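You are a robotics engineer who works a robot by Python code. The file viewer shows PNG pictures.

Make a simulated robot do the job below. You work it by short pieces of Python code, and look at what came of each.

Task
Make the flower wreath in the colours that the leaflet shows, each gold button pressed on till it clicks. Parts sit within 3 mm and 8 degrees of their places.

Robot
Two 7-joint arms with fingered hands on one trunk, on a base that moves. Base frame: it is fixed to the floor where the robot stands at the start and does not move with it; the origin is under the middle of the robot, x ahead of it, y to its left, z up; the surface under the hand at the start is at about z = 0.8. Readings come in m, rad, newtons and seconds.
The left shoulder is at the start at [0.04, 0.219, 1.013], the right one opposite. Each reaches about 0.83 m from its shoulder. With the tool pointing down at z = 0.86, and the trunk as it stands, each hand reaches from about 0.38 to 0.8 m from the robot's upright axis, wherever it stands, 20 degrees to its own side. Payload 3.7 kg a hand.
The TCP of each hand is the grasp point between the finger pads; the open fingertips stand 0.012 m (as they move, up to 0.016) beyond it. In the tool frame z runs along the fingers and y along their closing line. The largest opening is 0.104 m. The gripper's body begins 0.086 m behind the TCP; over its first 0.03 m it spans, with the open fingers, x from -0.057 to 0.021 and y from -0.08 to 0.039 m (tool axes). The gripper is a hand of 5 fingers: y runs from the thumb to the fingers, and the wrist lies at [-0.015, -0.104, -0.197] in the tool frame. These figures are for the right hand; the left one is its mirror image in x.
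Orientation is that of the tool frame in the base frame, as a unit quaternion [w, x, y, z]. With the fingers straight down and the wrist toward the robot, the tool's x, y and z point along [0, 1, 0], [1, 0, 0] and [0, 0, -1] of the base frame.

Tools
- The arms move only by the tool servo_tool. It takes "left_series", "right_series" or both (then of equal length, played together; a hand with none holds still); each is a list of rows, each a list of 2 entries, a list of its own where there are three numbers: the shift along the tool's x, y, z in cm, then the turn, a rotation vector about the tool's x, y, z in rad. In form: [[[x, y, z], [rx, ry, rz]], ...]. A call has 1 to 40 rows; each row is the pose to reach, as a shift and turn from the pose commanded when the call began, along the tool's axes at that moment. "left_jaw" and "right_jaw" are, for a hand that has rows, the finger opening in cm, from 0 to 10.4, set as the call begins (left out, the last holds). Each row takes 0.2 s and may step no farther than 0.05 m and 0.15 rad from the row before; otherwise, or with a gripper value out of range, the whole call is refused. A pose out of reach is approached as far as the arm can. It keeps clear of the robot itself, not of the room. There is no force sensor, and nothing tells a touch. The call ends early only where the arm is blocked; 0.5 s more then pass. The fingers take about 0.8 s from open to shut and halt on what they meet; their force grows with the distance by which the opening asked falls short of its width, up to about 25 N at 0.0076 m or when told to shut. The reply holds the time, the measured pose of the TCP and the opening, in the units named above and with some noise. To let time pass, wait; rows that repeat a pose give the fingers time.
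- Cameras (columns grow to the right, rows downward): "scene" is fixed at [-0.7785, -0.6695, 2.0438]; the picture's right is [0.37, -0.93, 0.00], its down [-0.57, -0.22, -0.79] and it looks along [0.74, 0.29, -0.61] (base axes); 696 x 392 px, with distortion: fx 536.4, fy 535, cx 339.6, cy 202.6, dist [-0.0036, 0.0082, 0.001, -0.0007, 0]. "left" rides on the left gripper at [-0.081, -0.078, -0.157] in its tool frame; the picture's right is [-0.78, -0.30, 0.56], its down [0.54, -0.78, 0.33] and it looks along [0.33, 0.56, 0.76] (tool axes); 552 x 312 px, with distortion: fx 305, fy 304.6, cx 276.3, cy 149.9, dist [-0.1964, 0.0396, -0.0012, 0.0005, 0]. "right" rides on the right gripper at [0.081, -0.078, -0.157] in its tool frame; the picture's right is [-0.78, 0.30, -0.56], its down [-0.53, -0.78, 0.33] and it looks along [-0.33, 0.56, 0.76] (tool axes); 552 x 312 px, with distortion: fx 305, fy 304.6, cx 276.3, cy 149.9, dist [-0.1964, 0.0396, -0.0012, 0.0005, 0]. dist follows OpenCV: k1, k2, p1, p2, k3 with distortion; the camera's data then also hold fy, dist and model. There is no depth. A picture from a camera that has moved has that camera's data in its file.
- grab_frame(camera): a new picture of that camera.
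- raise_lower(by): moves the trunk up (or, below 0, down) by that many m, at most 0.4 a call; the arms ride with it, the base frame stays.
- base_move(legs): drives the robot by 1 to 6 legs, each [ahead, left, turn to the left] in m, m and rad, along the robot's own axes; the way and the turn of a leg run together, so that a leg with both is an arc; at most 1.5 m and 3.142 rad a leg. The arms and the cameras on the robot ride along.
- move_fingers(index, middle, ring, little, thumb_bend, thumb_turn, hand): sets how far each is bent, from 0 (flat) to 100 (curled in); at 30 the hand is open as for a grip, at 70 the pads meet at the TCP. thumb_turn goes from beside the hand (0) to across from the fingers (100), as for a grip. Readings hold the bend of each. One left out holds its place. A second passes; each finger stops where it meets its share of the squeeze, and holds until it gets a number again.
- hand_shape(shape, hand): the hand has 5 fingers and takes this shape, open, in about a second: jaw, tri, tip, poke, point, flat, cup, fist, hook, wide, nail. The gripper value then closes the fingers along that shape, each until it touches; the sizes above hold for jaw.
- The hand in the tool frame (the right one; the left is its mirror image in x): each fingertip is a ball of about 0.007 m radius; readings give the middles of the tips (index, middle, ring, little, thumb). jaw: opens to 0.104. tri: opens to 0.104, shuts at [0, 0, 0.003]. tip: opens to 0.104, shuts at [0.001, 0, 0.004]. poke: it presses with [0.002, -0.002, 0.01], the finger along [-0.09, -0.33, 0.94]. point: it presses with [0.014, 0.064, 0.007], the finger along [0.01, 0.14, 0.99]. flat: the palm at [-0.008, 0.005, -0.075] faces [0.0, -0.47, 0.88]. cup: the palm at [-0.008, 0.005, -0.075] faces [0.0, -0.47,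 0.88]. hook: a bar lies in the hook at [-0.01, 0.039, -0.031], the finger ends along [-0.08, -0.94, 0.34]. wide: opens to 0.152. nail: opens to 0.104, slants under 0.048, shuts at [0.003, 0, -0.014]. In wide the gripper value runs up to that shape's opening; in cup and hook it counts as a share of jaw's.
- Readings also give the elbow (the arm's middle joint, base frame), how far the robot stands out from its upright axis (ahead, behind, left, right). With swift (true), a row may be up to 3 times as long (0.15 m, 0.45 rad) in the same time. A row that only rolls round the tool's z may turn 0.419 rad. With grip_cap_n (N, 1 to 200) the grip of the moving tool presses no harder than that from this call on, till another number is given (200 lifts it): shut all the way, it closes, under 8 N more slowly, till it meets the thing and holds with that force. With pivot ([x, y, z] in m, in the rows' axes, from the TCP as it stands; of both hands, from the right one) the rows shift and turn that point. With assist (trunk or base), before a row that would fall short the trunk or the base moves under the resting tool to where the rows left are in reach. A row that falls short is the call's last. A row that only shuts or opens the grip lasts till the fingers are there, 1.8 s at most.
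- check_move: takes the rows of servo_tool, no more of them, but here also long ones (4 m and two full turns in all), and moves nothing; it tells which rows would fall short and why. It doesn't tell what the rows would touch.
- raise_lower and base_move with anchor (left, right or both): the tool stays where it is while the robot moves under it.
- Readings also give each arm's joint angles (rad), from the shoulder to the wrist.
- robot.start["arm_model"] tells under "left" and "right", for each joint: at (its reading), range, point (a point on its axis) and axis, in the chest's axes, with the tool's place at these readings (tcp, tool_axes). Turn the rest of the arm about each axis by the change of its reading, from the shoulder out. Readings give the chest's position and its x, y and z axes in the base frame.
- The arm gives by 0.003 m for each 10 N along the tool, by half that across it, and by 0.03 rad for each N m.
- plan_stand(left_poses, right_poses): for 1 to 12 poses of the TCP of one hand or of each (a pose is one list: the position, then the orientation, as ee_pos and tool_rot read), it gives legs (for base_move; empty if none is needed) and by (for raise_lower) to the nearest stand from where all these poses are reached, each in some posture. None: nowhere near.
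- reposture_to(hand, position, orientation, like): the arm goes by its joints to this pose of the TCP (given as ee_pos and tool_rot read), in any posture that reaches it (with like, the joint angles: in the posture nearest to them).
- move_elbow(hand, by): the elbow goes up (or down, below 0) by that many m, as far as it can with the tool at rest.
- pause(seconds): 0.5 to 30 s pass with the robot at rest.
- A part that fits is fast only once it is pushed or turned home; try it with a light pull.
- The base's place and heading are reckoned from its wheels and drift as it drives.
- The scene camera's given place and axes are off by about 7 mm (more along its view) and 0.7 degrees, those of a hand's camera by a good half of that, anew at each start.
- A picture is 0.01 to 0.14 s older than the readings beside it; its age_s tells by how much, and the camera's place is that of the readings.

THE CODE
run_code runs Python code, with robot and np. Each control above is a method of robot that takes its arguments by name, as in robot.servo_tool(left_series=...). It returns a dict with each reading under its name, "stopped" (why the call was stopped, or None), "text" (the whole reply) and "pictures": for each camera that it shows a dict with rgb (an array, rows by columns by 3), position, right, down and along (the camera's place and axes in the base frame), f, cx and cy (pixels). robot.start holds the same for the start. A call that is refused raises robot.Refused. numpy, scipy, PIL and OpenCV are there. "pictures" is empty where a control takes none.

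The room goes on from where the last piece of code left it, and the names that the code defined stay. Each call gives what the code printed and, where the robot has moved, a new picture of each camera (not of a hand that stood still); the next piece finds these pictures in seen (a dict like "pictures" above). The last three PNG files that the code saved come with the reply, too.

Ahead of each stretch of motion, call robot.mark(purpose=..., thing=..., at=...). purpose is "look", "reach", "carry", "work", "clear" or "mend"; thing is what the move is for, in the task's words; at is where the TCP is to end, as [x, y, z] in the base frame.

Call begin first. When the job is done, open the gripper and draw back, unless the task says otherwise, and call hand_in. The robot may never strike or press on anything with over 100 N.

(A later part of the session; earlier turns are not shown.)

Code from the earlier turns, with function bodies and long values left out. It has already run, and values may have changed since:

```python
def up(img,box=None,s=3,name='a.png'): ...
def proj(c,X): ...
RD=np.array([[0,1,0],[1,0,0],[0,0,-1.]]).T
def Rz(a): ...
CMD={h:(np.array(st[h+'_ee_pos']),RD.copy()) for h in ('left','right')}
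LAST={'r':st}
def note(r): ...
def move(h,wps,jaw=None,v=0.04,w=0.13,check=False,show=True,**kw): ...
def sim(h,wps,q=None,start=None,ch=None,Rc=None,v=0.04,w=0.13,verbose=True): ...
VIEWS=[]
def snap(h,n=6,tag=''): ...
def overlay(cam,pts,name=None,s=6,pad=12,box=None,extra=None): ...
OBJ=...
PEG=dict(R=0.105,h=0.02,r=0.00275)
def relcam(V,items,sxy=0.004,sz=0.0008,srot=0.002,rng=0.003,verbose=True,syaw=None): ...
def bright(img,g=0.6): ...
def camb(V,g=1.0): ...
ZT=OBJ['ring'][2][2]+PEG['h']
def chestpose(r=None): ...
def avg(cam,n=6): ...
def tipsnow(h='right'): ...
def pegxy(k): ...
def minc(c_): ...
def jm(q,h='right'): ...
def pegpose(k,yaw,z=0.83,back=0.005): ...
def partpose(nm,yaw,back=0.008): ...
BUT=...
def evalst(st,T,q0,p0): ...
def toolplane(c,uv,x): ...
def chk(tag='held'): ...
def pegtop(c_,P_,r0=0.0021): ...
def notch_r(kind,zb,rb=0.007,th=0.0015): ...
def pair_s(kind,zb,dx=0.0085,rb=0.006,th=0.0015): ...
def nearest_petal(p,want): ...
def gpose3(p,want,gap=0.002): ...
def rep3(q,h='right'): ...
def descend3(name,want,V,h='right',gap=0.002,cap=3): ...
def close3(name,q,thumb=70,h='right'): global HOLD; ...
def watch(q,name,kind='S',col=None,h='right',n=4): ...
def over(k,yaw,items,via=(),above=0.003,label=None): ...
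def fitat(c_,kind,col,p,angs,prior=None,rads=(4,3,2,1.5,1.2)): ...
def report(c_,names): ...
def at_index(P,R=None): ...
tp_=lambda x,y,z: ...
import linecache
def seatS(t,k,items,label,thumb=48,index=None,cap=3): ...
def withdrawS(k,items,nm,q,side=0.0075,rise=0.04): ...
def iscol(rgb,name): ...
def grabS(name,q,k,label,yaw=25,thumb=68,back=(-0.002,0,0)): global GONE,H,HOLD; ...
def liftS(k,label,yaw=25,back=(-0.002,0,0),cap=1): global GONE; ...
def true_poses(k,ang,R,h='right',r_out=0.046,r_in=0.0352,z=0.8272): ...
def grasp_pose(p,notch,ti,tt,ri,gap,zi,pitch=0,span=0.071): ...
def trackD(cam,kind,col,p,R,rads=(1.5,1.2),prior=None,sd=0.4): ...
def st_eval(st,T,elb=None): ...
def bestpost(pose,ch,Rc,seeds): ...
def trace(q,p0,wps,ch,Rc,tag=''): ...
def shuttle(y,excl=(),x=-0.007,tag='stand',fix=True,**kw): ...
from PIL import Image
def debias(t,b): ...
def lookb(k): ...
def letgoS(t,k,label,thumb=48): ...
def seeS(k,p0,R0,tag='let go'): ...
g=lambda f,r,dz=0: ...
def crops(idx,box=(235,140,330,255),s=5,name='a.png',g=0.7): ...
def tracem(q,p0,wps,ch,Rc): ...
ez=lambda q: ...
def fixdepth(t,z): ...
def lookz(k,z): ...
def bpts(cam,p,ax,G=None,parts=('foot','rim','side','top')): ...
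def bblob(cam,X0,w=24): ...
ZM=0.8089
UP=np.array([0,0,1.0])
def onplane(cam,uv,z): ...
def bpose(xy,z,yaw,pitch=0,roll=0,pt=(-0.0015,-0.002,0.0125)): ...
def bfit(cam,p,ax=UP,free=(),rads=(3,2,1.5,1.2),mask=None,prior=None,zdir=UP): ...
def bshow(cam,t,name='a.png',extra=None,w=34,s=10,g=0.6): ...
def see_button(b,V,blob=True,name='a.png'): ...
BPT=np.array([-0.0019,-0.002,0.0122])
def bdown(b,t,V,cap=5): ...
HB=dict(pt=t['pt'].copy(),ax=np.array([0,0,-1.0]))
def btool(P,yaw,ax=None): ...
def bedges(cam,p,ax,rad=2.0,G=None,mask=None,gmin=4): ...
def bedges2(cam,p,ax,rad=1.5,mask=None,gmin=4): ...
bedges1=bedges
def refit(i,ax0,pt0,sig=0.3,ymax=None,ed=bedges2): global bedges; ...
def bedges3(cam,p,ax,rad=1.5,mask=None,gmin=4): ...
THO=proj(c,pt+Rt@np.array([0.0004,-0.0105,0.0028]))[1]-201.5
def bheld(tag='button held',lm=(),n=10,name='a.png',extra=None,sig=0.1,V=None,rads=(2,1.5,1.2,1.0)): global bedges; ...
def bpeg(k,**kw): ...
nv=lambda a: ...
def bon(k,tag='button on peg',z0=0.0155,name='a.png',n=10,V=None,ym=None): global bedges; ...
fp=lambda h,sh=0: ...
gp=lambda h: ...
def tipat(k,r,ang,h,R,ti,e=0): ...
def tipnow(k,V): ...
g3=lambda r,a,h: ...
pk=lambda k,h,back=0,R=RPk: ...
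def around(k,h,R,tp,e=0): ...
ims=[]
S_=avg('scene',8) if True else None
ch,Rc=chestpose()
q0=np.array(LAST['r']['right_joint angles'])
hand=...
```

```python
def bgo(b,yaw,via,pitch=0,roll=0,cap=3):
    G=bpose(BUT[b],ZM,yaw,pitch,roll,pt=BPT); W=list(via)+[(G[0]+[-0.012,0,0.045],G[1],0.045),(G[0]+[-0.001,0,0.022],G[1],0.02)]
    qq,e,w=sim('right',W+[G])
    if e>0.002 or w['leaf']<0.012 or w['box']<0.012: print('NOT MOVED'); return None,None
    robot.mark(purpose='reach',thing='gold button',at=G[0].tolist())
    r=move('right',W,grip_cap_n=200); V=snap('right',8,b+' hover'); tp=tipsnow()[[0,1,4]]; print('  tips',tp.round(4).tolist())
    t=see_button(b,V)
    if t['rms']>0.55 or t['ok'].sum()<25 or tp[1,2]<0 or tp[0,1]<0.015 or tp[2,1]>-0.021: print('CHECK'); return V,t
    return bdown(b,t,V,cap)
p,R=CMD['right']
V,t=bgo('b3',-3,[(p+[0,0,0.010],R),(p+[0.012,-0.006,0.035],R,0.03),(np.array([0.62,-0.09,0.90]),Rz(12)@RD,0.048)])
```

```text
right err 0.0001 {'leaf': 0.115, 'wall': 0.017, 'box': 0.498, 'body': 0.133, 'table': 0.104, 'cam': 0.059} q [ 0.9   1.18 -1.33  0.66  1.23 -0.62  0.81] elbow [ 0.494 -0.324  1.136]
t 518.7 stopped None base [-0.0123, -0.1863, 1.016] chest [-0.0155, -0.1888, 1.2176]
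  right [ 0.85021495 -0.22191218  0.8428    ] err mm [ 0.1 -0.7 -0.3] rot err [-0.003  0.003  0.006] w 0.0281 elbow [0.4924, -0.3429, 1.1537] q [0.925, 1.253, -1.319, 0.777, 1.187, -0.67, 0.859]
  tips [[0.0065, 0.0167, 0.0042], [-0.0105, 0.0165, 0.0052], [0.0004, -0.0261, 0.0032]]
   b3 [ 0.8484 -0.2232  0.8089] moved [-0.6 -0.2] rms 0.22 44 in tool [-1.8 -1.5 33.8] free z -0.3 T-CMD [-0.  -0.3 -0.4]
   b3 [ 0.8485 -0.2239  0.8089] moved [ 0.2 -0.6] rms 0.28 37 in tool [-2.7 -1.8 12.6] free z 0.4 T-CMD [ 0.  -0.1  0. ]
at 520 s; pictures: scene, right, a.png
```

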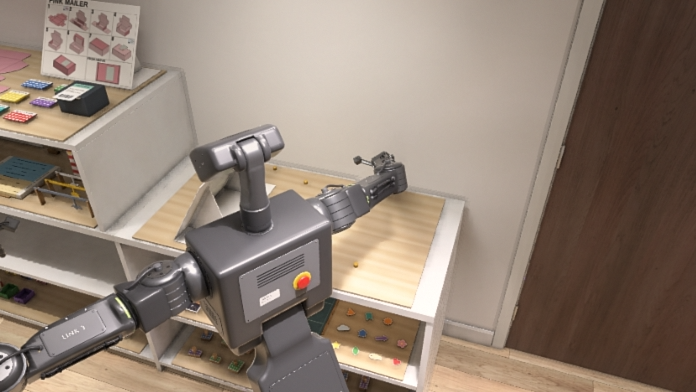

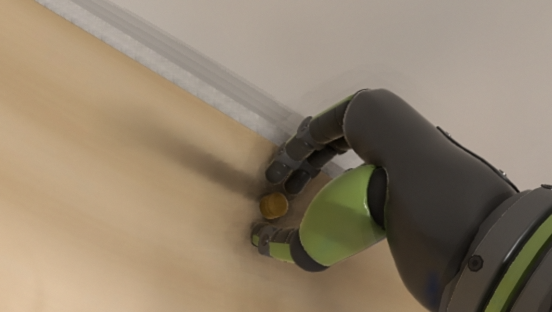

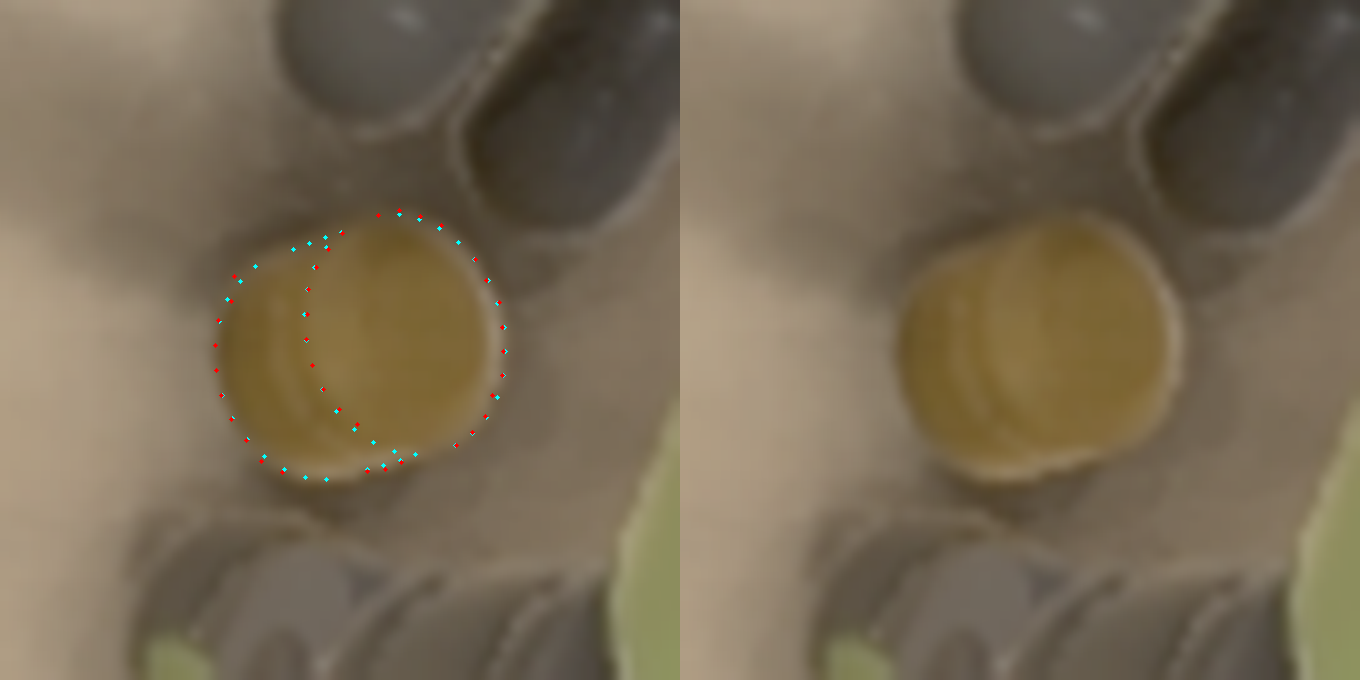

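```python
def bgrip(t,k,yaw,back=(-0.02,0.006),v=72,th=69):
    global HB
    HB=dict(pt=t['pt'].copy(),ax=t['tool'][1].T@UP)
    r=note(robot.move_fingers(hand='right',index=v,middle=v,thumb_bend=th)); V,t=bheld('grip',rads=(3,2,1.5,1.2,1.0),name='b.png'); print('   ',V['tips'].round(4).tolist())
    if t is None: return V,t
    HB.update(pt=t['pt'],ax=t['axt']); z0=V['tips'][:,2]@[0.25,0.25,0.5]; d=V['tips']-t['pt']; rr=np.linalg.norm(d-(d@t['axt'])[:,None]*t['axt'],axis=1)
    if rr[2]+rr[:2].mean()>0.0315: print('NOT YET CLOSED'); t['open']=True; return V,t
    return blift(k,yaw,back,z0)
def blift(k,yaw,back,z0):
    tg=btool(np.r_[pegxy(k)[:2],ZT+0.004],yaw); robot.mark(purpose='carry',thing='gold button',at=tg[0].tolist()); b=np.r_[back,0]
    p_,R_=CMD['right']; r=move('right',[(p_+[0,0,0.004],R_),(p_+b*0.2+[0,0,0.016],R_),(p_+b+[0,0,0.04],R_)],show=False)
    tp=tipsnow()[[0,1,4]]; HB['pt'][2]+=0.4*(tp[:,2]@[0.25,0.25,0.5]-z0)
    V,t=bheld(rads=(3,2,1.5,1.2,1.0)); print('   ',V['tips'].round(4).tolist()); return V,t
V,t=bgrip(t,4,25)
```

```text
in tool [-2.51 -1.37 12.6 ] axis [-0.036 -0.016 -0.999] world [-0.016 -0.033] rms 0.35 39 | tips r [17.8 14.1 19. ] h [7.9 9.6 8.7] [64.0, 67.0, 100.0, 100.0, 64.0, 100.0] t 520.9
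    [[0.0073, 0.0132, 0.0042], [-0.0109, 0.01, 0.0032], [-0.0013, -0.0205, 0.0042]]
NOT YET CLOSED
at 521 s; pictures: scene, right, b.png
```

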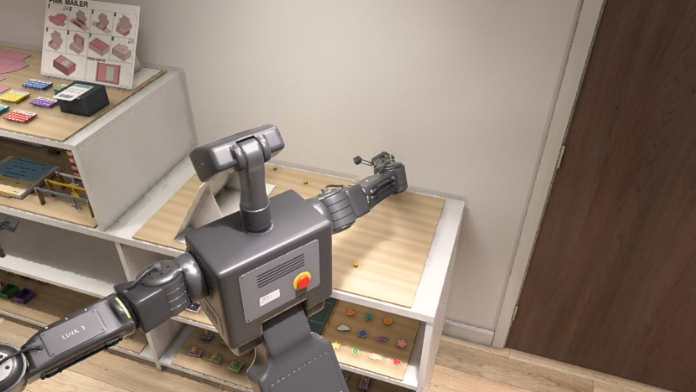

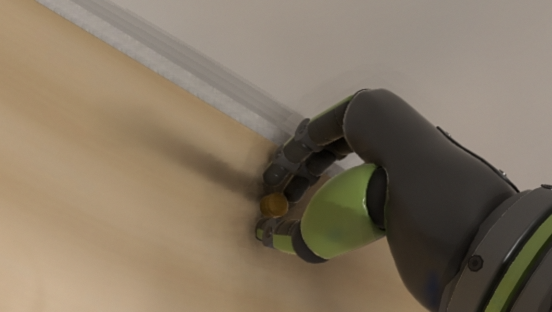

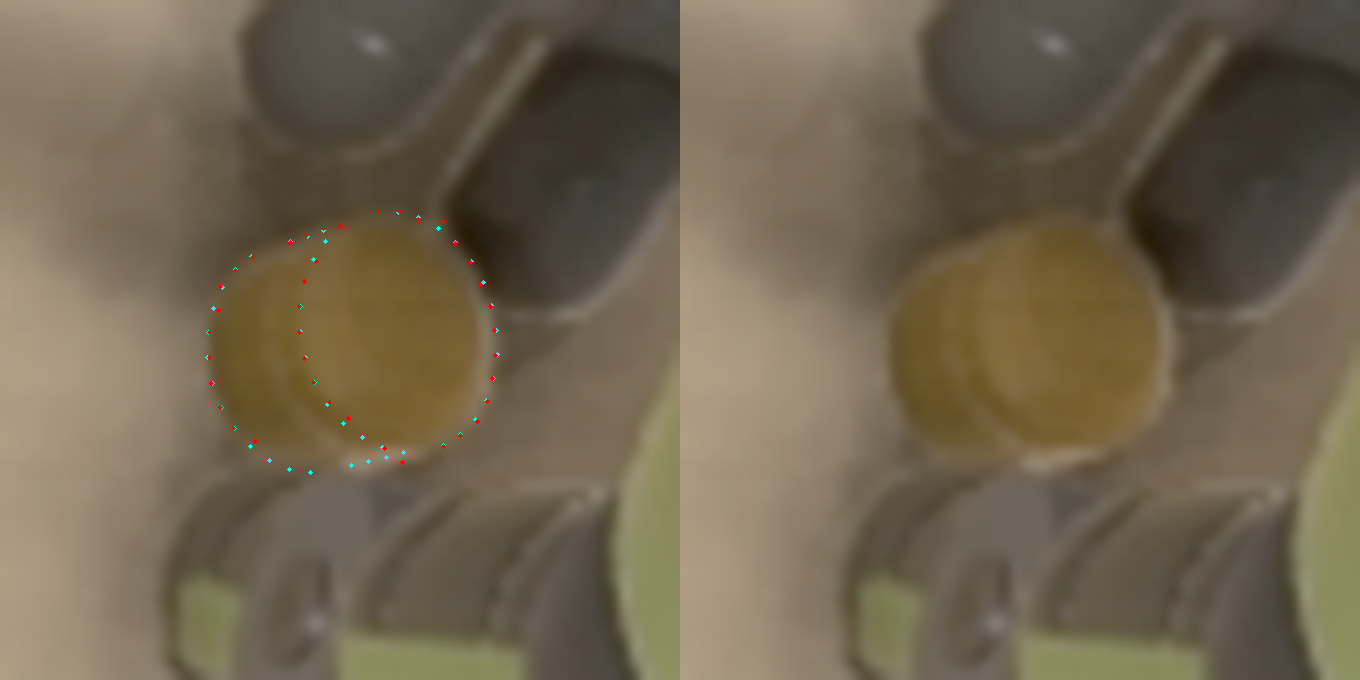

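```python
p,R=CMD['right']; r=move('right',[(p+[0,0,0.0002],R),(p+[0,0,0.0003],R)],grip_cap_n=5,show=False)
V,t=bheld('grip',rads=(3,2,1.5,1.2,1.0),name='b.png'); print(V['tips'].round(4).tolist())
```

```text
in tool [-1.4   0.67 12.58] axis [-0.061 -0.04  -0.997] world [-0.041 -0.057] rms 0.41 29 | tips r [12.7 12.5 14.8] h [7.6 9.7 9. ] [67.0, 69.0, 100.0, 100.0, 68.0, 100.0] t 521.8
[[0.0062, 0.0102, 0.0042], [-0.0109, 0.009, 0.0032], [-0.001, -0.0145, 0.0042]]
at 522 s; pictures: scene, right, b.png
```

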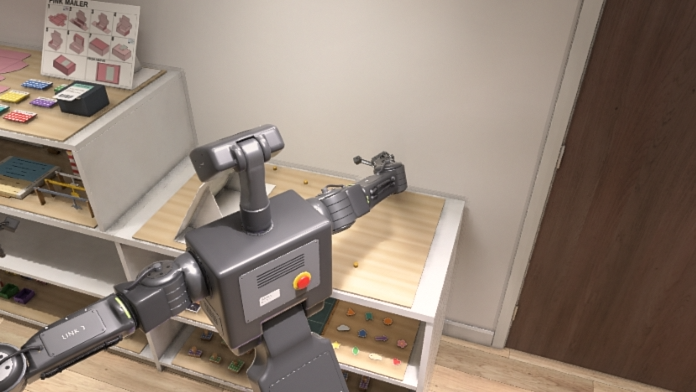

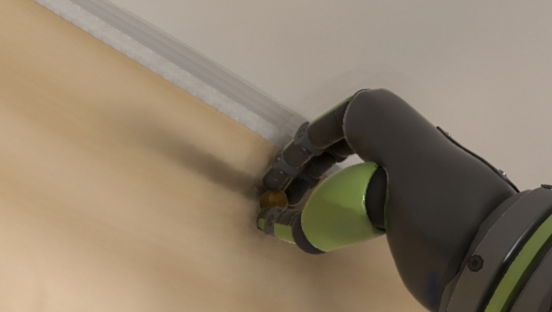

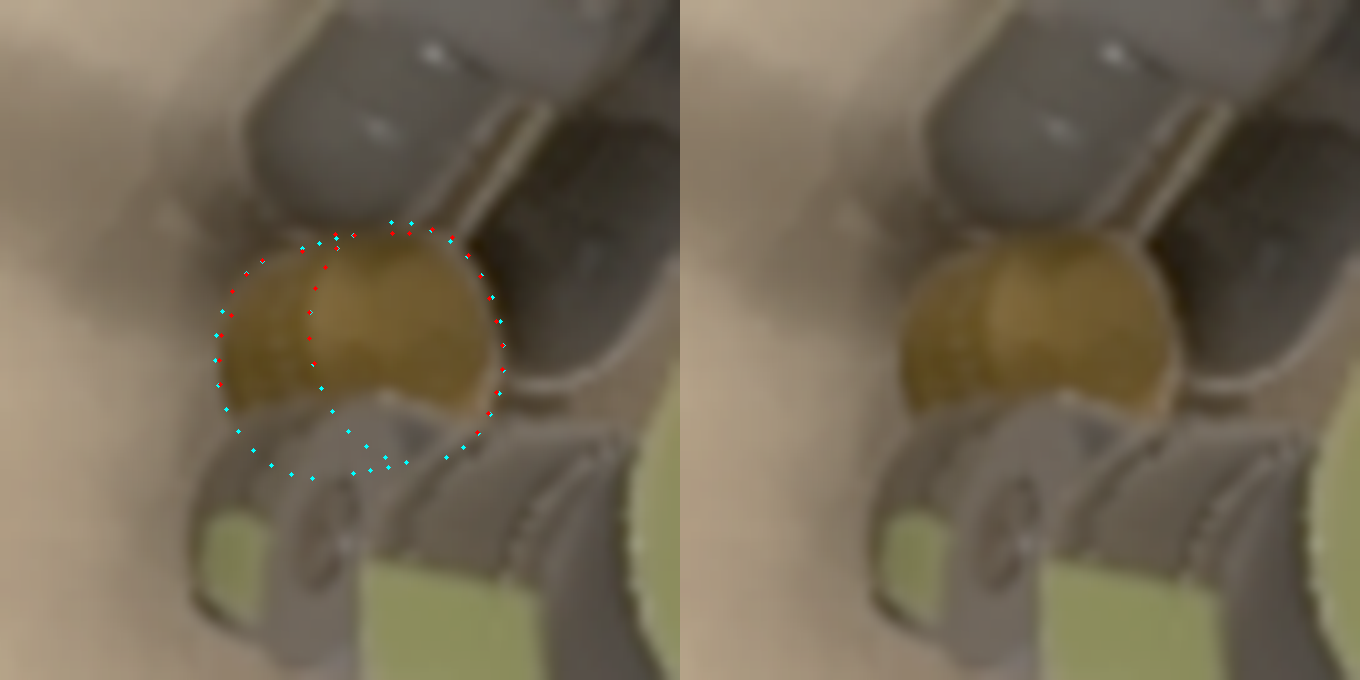

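```python
HB.update(pt=t['pt'],ax=nv(t['axt']+np.array([0,0,-1.0]))); V,t=blift(4,25,(-0.022,0.008),V['tips'][:,2]@[0.25,0.25,0.5])
```

```text
in tool [-1.8  -0.45 12.54] axis [ 0.023  0.106 -0.994] world [0.108 0.019] rms 0.43 30 | tips r [12.3 12.6 14.8] h [ 9.6 10.1  6.9] [68.0, 69.0, 100.0, 100.0, 68.0, 100.0] t 523.6
    [[0.0071, 0.0092, 0.0042], [-0.0109, 0.009, 0.0032], [-0.002, -0.0144, 0.0042]]
at 524 s; pictures: scene, right, a.png
```

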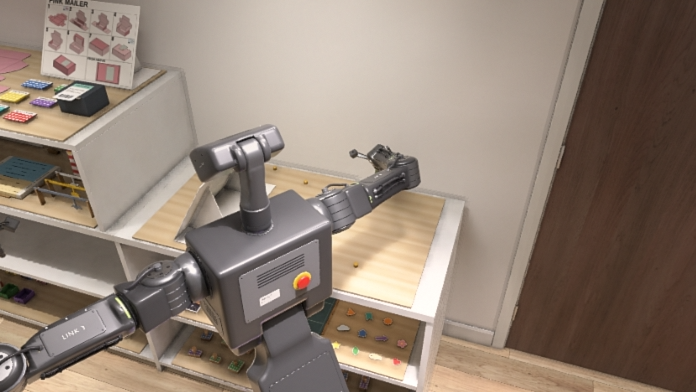

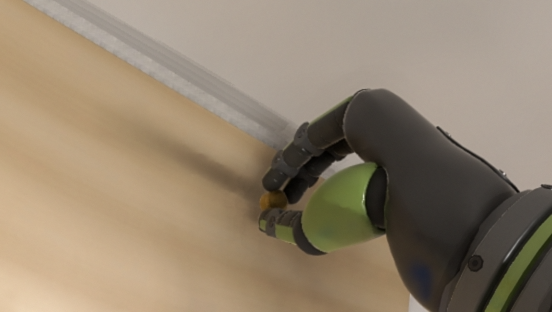

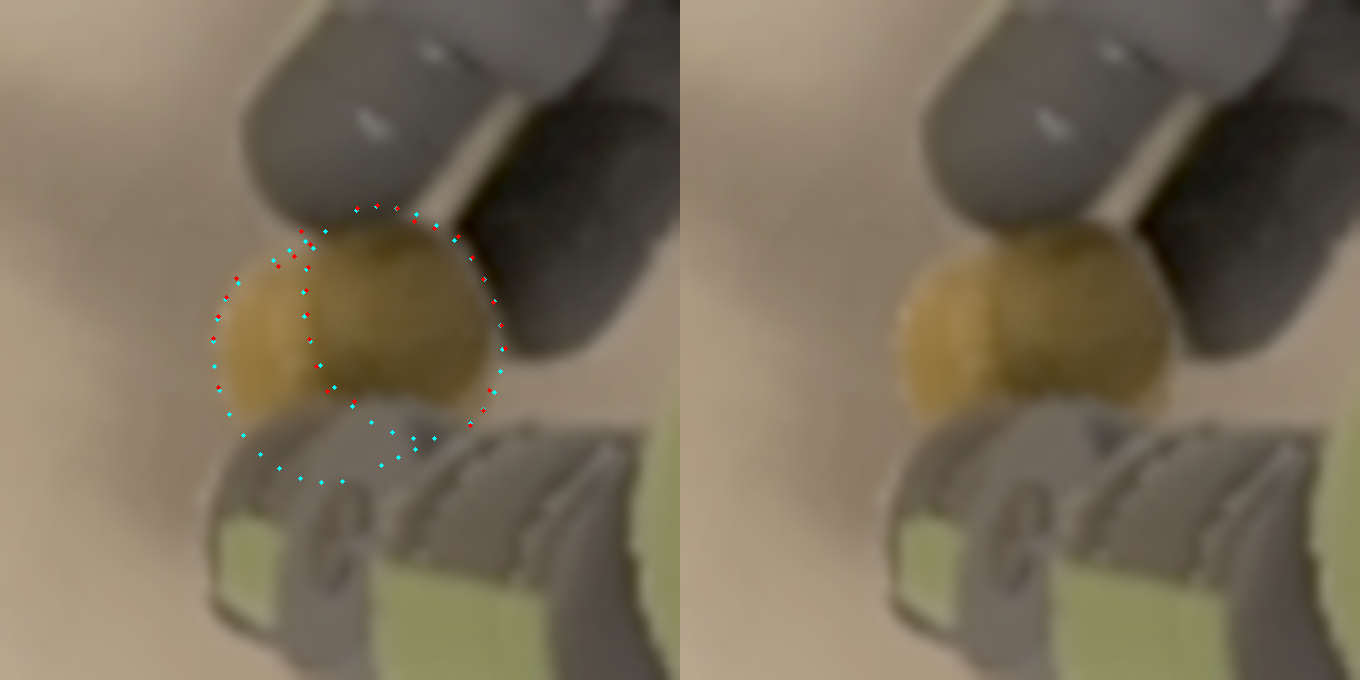

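```python
def bheld(tag='button held',lm=(),n=10,name='a.png',extra=None,sig=0.05,V=None,rads=(2,1.5,1.2,1.0)):
    """the held button, with its depth in the tool fixed and its tilt held near the last one"""
    global bedges
    if V is None:
        V=snap('right',n,tag); V['tips']=tipsnow()[[0,1,4]]
        if len(lm): relcam(V,lm)
    c=camb(V); pt,Rt=c['tool']; tp=V['tips']; a0=Rt@HB['ax']; us=proj(c,pt+tp@Rt.T); ym=us[2,1]-THO
    mask=lambda e,n_,K:(e[:,1]<ym+0.12*(e[:,0]-270))&(np.linalg.norm(e-us[0],axis=1)>14.0); bedges=bedges3
    t=bfit(c,pt+Rt@HB['pt'],a0,free=('tilt',),rads=rads,zdir=-Rt[:,2],mask=mask,prior=lambda p,a:(a-a0)/sig*0.3); bedges=bedges1
    if t is None: print('button lost'); up(bright(V['rgb'],0.7),(200,130,350,280),6,name or 'a.png'); return V,None
    t['pt']=Rt.T@(t['p']-pt); t['axt']=Rt.T@t['ax']; t['tool']=(pt,Rt); d=tp-t['pt']; hz=d@t['axt']; rr=np.linalg.norm(d-hz[:,None]*t['axt'],axis=1)
    print('  in tool',(t['pt']*1000).round(2),'axis',t['axt'].round(3),'world',t['ax'][:2].round(3),'rms',round(t['rms'],2),t['ok'].sum(),'| tips r',(rr*1000).round(1),'h',(hz*1000).round(1),V['r']['right_bend'],'t',V['r']['time_s'])
    if name: bshow(c,t,name,extra=extra(c) if extra else None)
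    return V,t
HB.update(pt=np.array([-0.0018,-0.0002,0.01255]),ax=np.array([0,0,-1.0]))
bheld(V=VIEWS[-2],name='b.png'); V,t=bheld(V=VIEWS[-1],name='c.png')
HB.update(pt=t['pt'],ax=t['axt'])
def bover(k,yaw,via,above=0.003):
    tg=btool(np.r_[pegxy(k)[:2],ZT+above],yaw); p_,R_=CMD['right']; d=(tg[0]-(via[-1][0] if via else p_))*[1,1,0]; d/=np.linalg.norm(d)
    W=list(via)+[(tg[0]-d*0.04+[0,0,0.028],tg[1],0.045),(tg[0]-d*0.003+[0,0,0.010],tg[1],0.025),(tg[0],tg[1],0.008)]
    qq,e,w=sim('right',W+[(tg[0]-[0,0,0.015],tg[1])])
    if e>0.002 or w['leaf']<0.012: print('NOT MOVED'); return None,None
    r=move('right',W); return bpeg(k)
p_,R_=CMD['right']
V,t=bover(4,25,[(np.array([0.70,-0.16,0.89]),R_,0.045)])
```

```text
in tool [-1.52  0.47 12.55] axis [-0.03   0.013 -0.999] world [ 0.014 -0.028] rms 0.3 18 | tips r [12.5 12.4 15.1] h [8.3 9.8 8.2] [67.0, 69.0, 100.0, 100.0, 68.0, 100.0] t 521.8
  in tool [-1.61  0.29 12.54] axis [-0.001  0.04  -0.999] world [ 0.04  -0.001] rms 0.43 20 | tips r [12.2 12.5 15. ] h [8.7 9.7 7.8] [68.0, 69.0, 100.0, 100.0, 68.0, 100.0] t 523.6
right err 0.0001 {'leaf': 0.198, 'wall': 0.072, 'box': 0.585, 'body': 0.067, 'table': 0.119, 'cam': 0.059} q [ 0.79  0.98 -1.49  2.29  0.23 -1.68  1.93] elbow [ 0.481 -0.284  1.084]
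t 527.6 stopped None base [-0.0123, -0.1863, 1.016] chest [-0.0176, -0.1886, 1.2178]
  right [ 0.38358019 -0.0089064   0.8549    ] err mm [ 0.  -1.1  1. ] rot err [-0.005 -0.002 -0.004] w 0.0108 elbow [0.4801, -0.284, 1.0931] q [0.831, 0.995, -1.487, 2.33, 0.271, -1.712, 1.925]
  landmarks [('ring', 56), ('on1', 33), ('on2', 54), ('on3', 66), ('on4', 47), ('sm3', 79), ('sm4', 70), ('sm1', 41), ('sm2', 93)] rms 0.32 d [ 0.3 -0.1  0.4 -0.3 -0.2 -1.6]
  in tool [-1.32 -0.04 12.54] axis [-0.028  0.037 -0.999] world [ 0.009 -0.023] rms 0.34 17 | tips r [12.7 13.4 15.3] h [7.7 9.2 7. ] [68.0, 69.0, 100.0, 100.0, 68.0, 100.0] t 527.6
  foot-peg [-0.15 -0.42 24.35] rigid [ 0.27 -0.54 24.36] tool-CMD [ 0.27 -0.49  0.76]
at 528 s; pictures: scene, right, b.png, c.png, a.png
```

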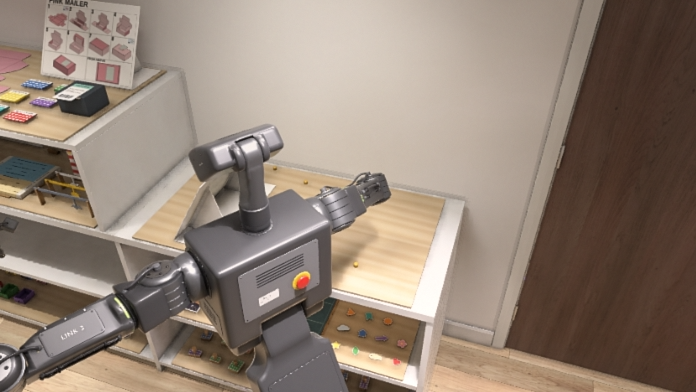

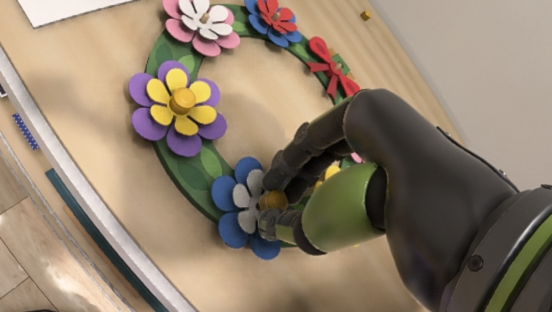

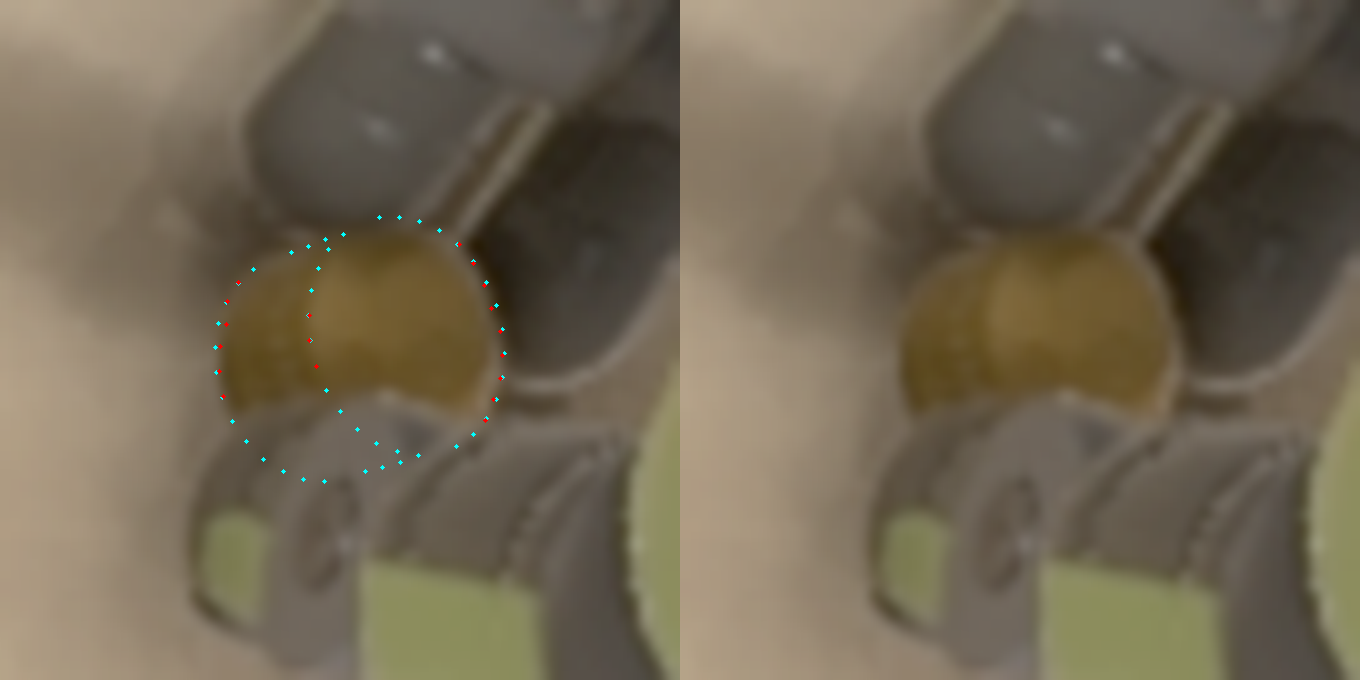

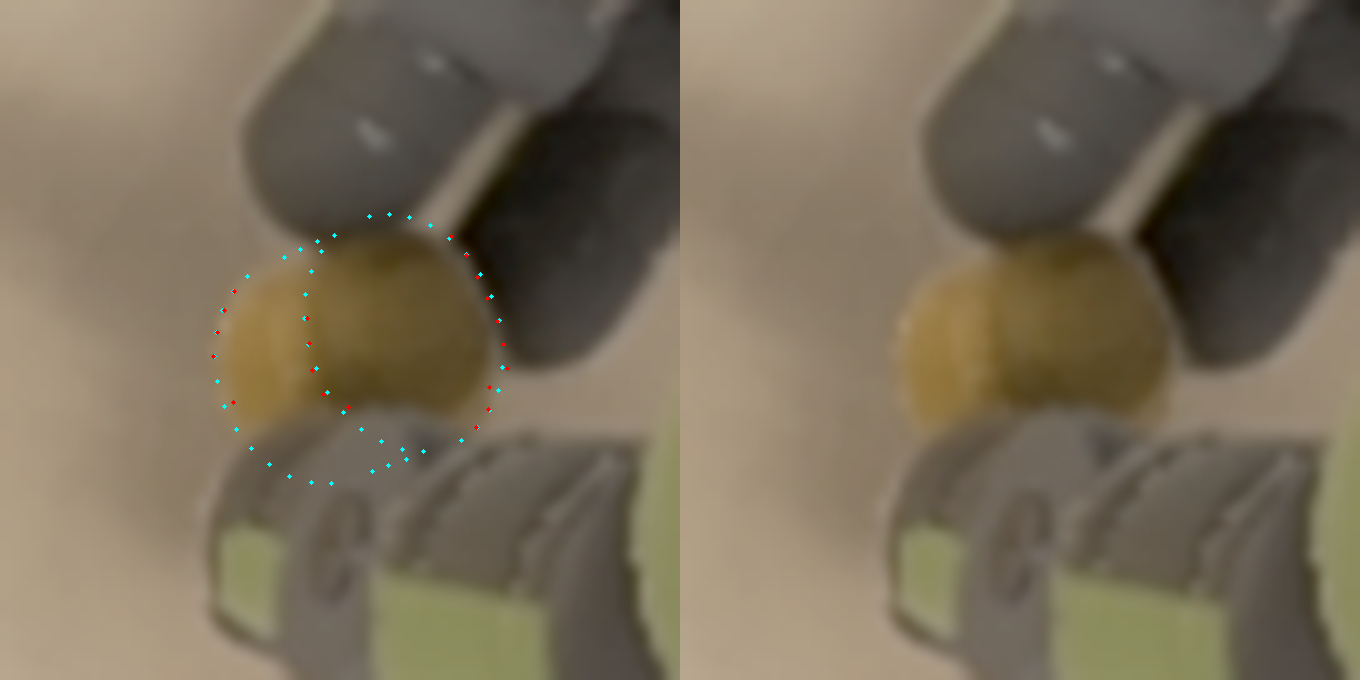

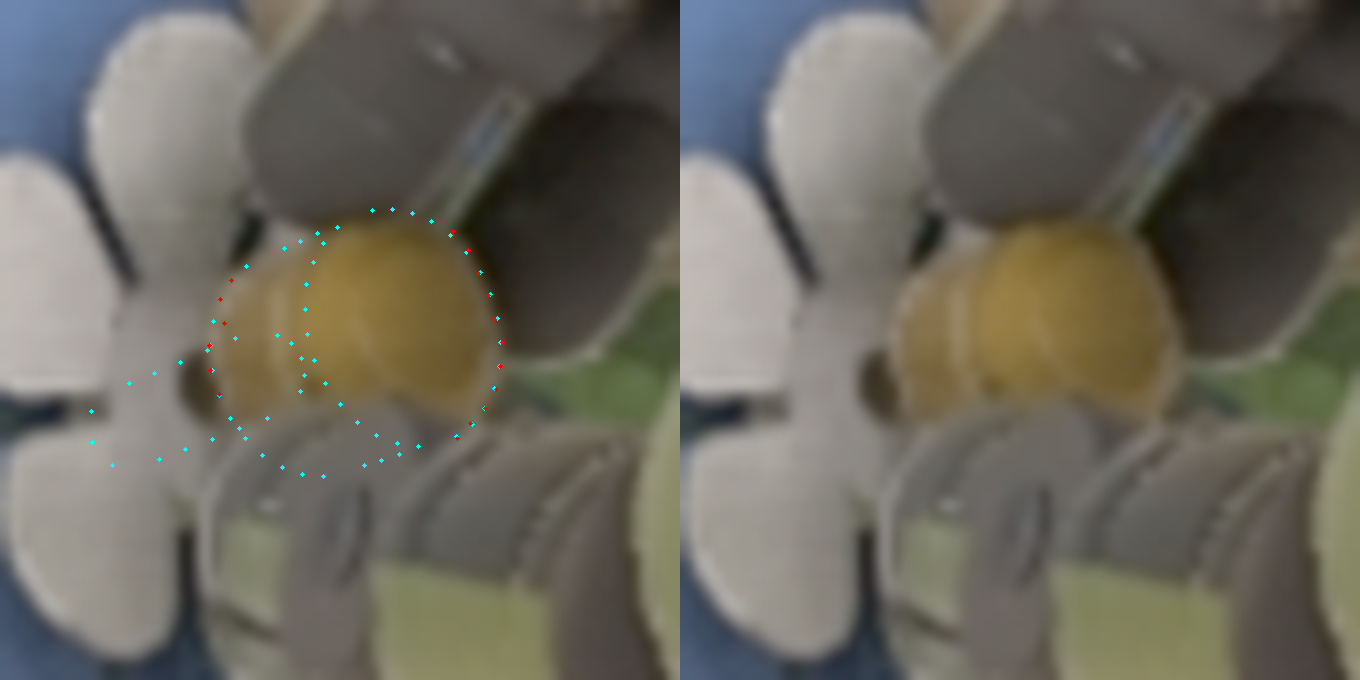

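```python
HB.update(pt=np.array([-0.0015,-0.0002,0.01254]),ax=nv([-0.02,0.025,-1])); AIM=np.array([0.0001,0.0003])
def binsert(t,k,tol=0.0006,zend=0.0172):
    hp=PEG['h']
    for it in range(6):
        pt,Rt=t['tool']; o=pt+Rt@HB['pt']-pegxy(k); o[:2]-=AIM; p,R=CMD['right']; good=np.hypot(*o[:2])<=tol
        if o[2]>hp+0.0022: zb=hp+0.0007; g=0.9
        elif o[2]<hp-0.0012: zb=zend; g=0.3
        elif not good: zb=max(o[2]-0.0003,min(o[2],hp+0.0003)); g=0.9
        else: zb=zend; g=0.7
        c_=-g*o[:2]; dz=zb-o[2]
        move('right',[(p+np.r_[c_,max(dz,-0.0008)],R),(p+np.r_[c_,dz],R)] if dz<-0.001 else [(p+np.r_[c_,dz],R)],show=False); V,t=bpeg(k)
        if t is None: return V,None
        sh=t['pt']-HB['pt']; t['entered']=False
        if np.linalg.norm(sh[:2])>0.0011: print('STOP: shifted in the fingers',(sh*1000).round(2)); return V,t
        if zb==zend:
            if t['or'][2]<zend+0.0011: t['entered']=True; print('ENTERED')
            else: print('STOP: held up')
            return V,t
    return V,t
V,t=binsert(t,4)
```

```text
landmarks [('ring', 53), ('on1', 33), ('on2', 50), ('on3', 66), ('on4', 45), ('on5', 12), ('sm3', 77), ('sm4', 63), ('sm1', 44), ('sm2', 92)] rms 0.31 d [-0.7 -0.3  0.1 -1.   0.1 -1.8]
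  in tool [-1.39 -0.04 12.54] axis [-0.029  0.029 -0.999] world [ 0.001 -0.027] rms 0.53 17 | tips r [13.3 13.2 15. ] h [ 8.6 10.1  8.1] [68.0, 69.0, 100.0, 100.0, 68.0, 100.0] t 528.4
  foot-peg [-0.69  0.87 21.44] rigid [-0.79  0.7  21.43] tool-CMD [-0.59  0.01  0.89]
  landmarks [('ring', 55), ('on1', 33), ('on2', 50), ('on3', 66), ('on4', 45), ('on5', 12), ('sm3', 77), ('sm4', 60), ('sm1', 42), ('sm2', 94)] rms 0.31 d [-0.1 -0.3  0.4 -0.5 -0.3 -1.7]
  in tool [-1.34  0.02 12.53] axis [-0.033  0.055 -0.998] world [ 0.027 -0.019] rms 0.46 16 | tips r [12.2 13.  15.3] h [ 8.8 10.4  7.7] [68.0, 69.0, 100.0, 100.0, 68.0, 100.0] t 529.1
  foot-peg [ 0.65  0.45 20.67] rigid [ 0.52  0.21 20.65] tool-CMD [-0.09 -0.13  0.4 ]
  landmarks [('ring', 55), ('on1', 33), ('on2', 49), ('on3', 65), ('on4', 46), ('sm3', 78), ('sm4', 64), ('sm1', 40), ('sm2', 85)] rms 0.33 d [-0.3  0.2  0.5 -1.3 -0.5 -1.5]
  in tool [-0.83 -0.81 12.28] axis [-0.131  0.217 -0.967] world [ 0.216 -0.039] rms 0.3 17 | tips r [12.  11.  15.4] h [ 9.2 12.4  5.1] [68.0, 69.0, 100.0, 100.0, 68.0, 100.0] t 529.8
  foot-peg [-0.49  0.82 17.73] rigid [ 0.36  0.47 17.5 ] tool-CMD [0.05 0.09 0.7 ]
ENTERED
at 530 s; pictures: scene, right, a.png
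```

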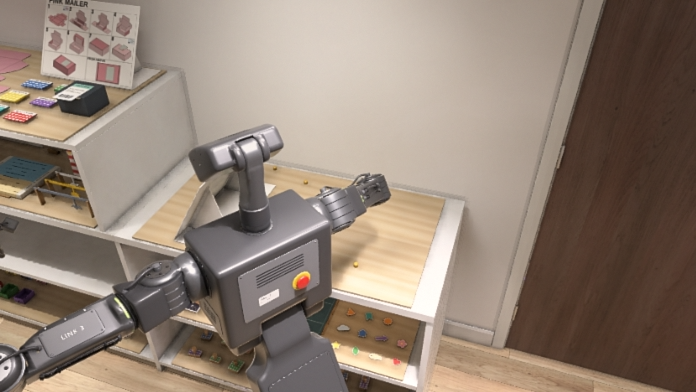

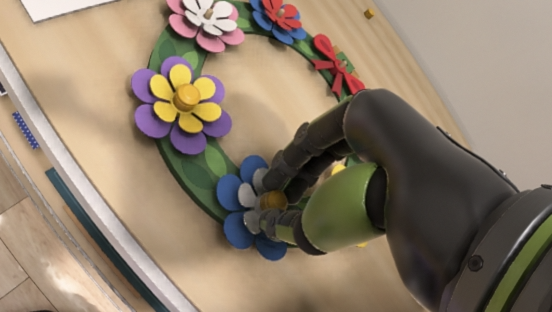

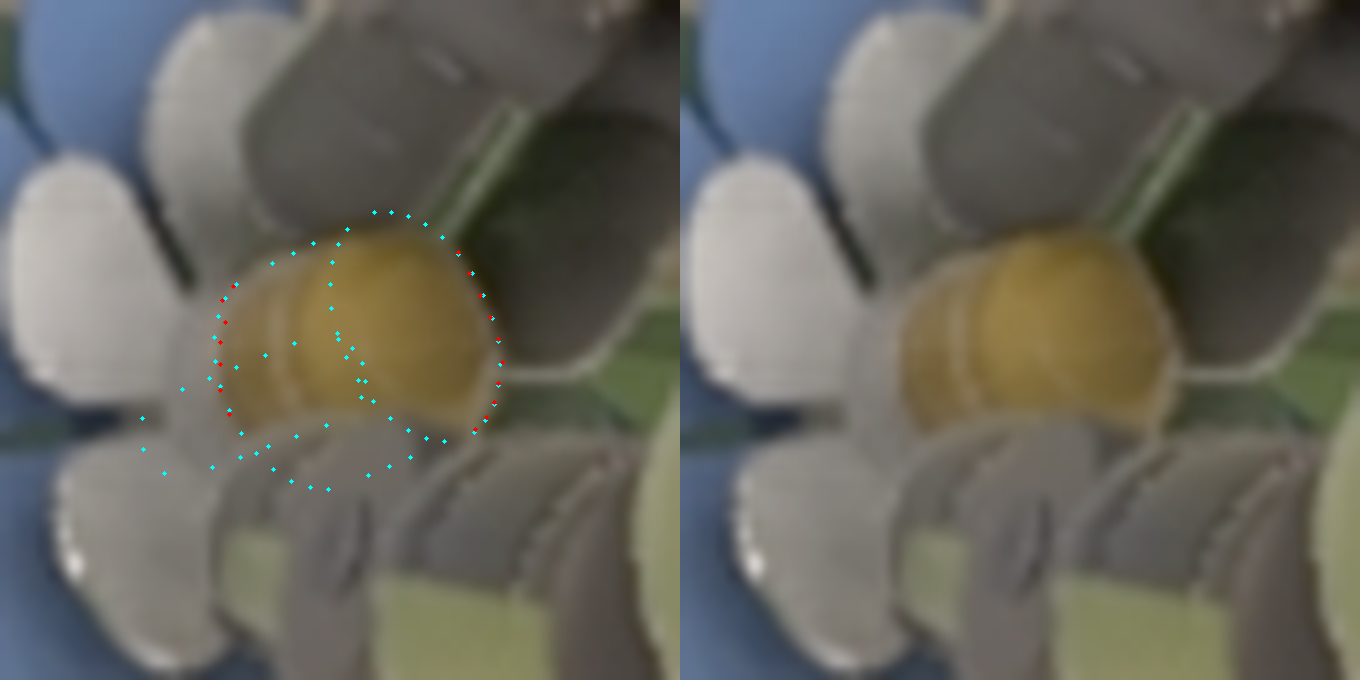

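```python
crops([-3,-2,-1],box=(245,170,300,225),s=9,name='b.png',g=0.55)
r=note(robot.move_fingers(hand='right',index=64,middle=64,thumb_bend=63)); print(r['right_bend'])
V,t=bon(4,'let go',z0=0.0155)
```

```text
[64.0, 65.0, 100.0, 100.0, 60.0, 100.0]
  button on 4 [ 0.06  0.3  14.89] rms 0.35 40 tips rel [[10.2, 12.7, 26.6], [16.1, -2.3, 27.7], [-20.0, -12.0, 25.7]] tool-CMD [ 0.2 -0.1  0.9]
at 531 s; pictures: scene, right, b.png, a.png
```

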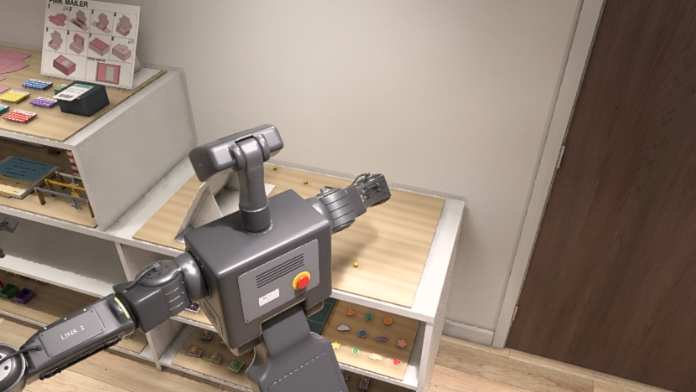

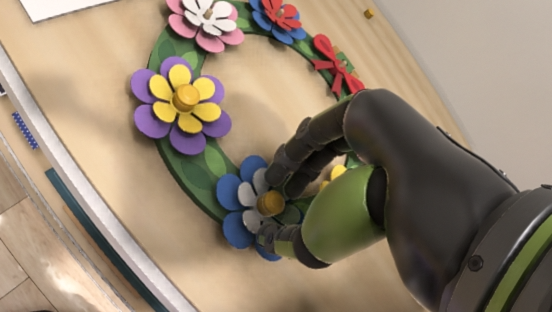

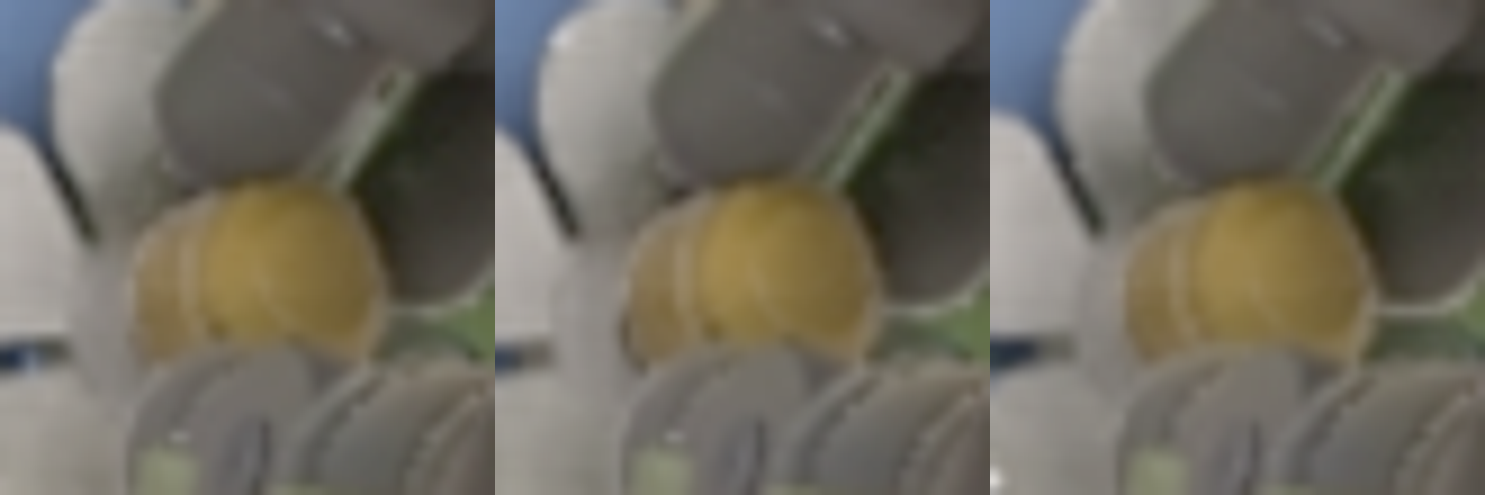

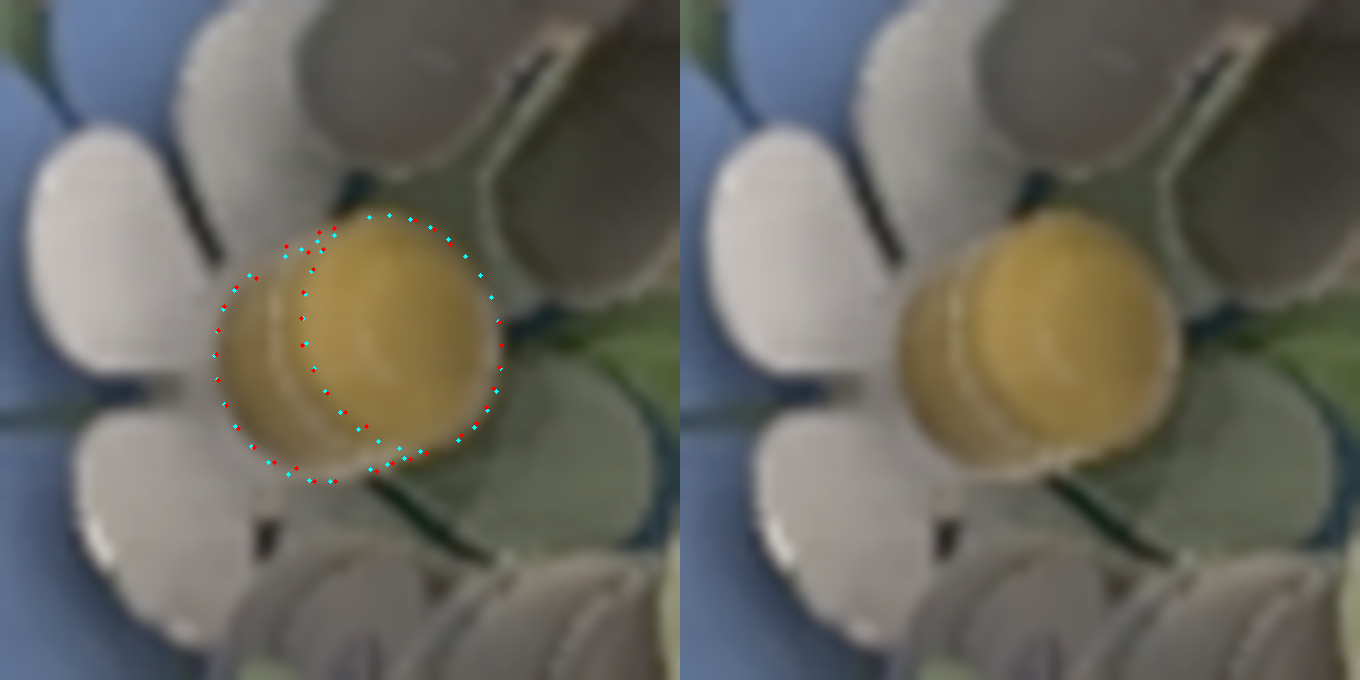

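```python
def bpress(k,V,t,hend=0.0272,yaw=None,h0=0.0349):
    p,R=CMD['right']; pt,Rt=t['tool']; e_=(pt-p)*[1,1,0]; ti=V['tips'][0]; P=pegxy(k)+np.r_[AIM,0]; yb=R[:,1]*[1,1,0]
    f=lambda h,fw=0.0006:(P+[0,0,h]+yb*fw-R@ti-e_,R)
    robot.mark(purpose='work',thing='gold button',at=f(h0-0.002)[0].tolist())
    zc=f(h0+0.003)[0][2]; W=[(np.r_[p[:2],zc-0.002],R),(np.r_[(p[:2]+f(0)[0][:2])/2,zc+0.001],R),f(h0+0.002),f(h0-0.001),f(h0-0.004),f(hend)]
    r=move('right',W,grip_cap_n=200,show=False); print('  ',r['right_bend'],r['right_fingertips'][0],r['stopped'])
    V,t=bon(k,'pressing',z0=0.0138); return V,t,f
V,t,fpr=bpress(4,V,t)
```

```text
[65.0, 64.0, 100.0, 100.0, 64.0, 100.0] [0.0051, 0.0131, 0.0035] None
  button on 4 [-0.01 -0.14 10.46] rms 0.49 27 tips rel [[0.3, 1.3, 34.3], [9.2, -11.8, 34.3], [-24.8, -15.4, 33.9]] tool-CMD [0.8 2.2 7. ]
at 533 s; pictures: scene, right, a.png
```

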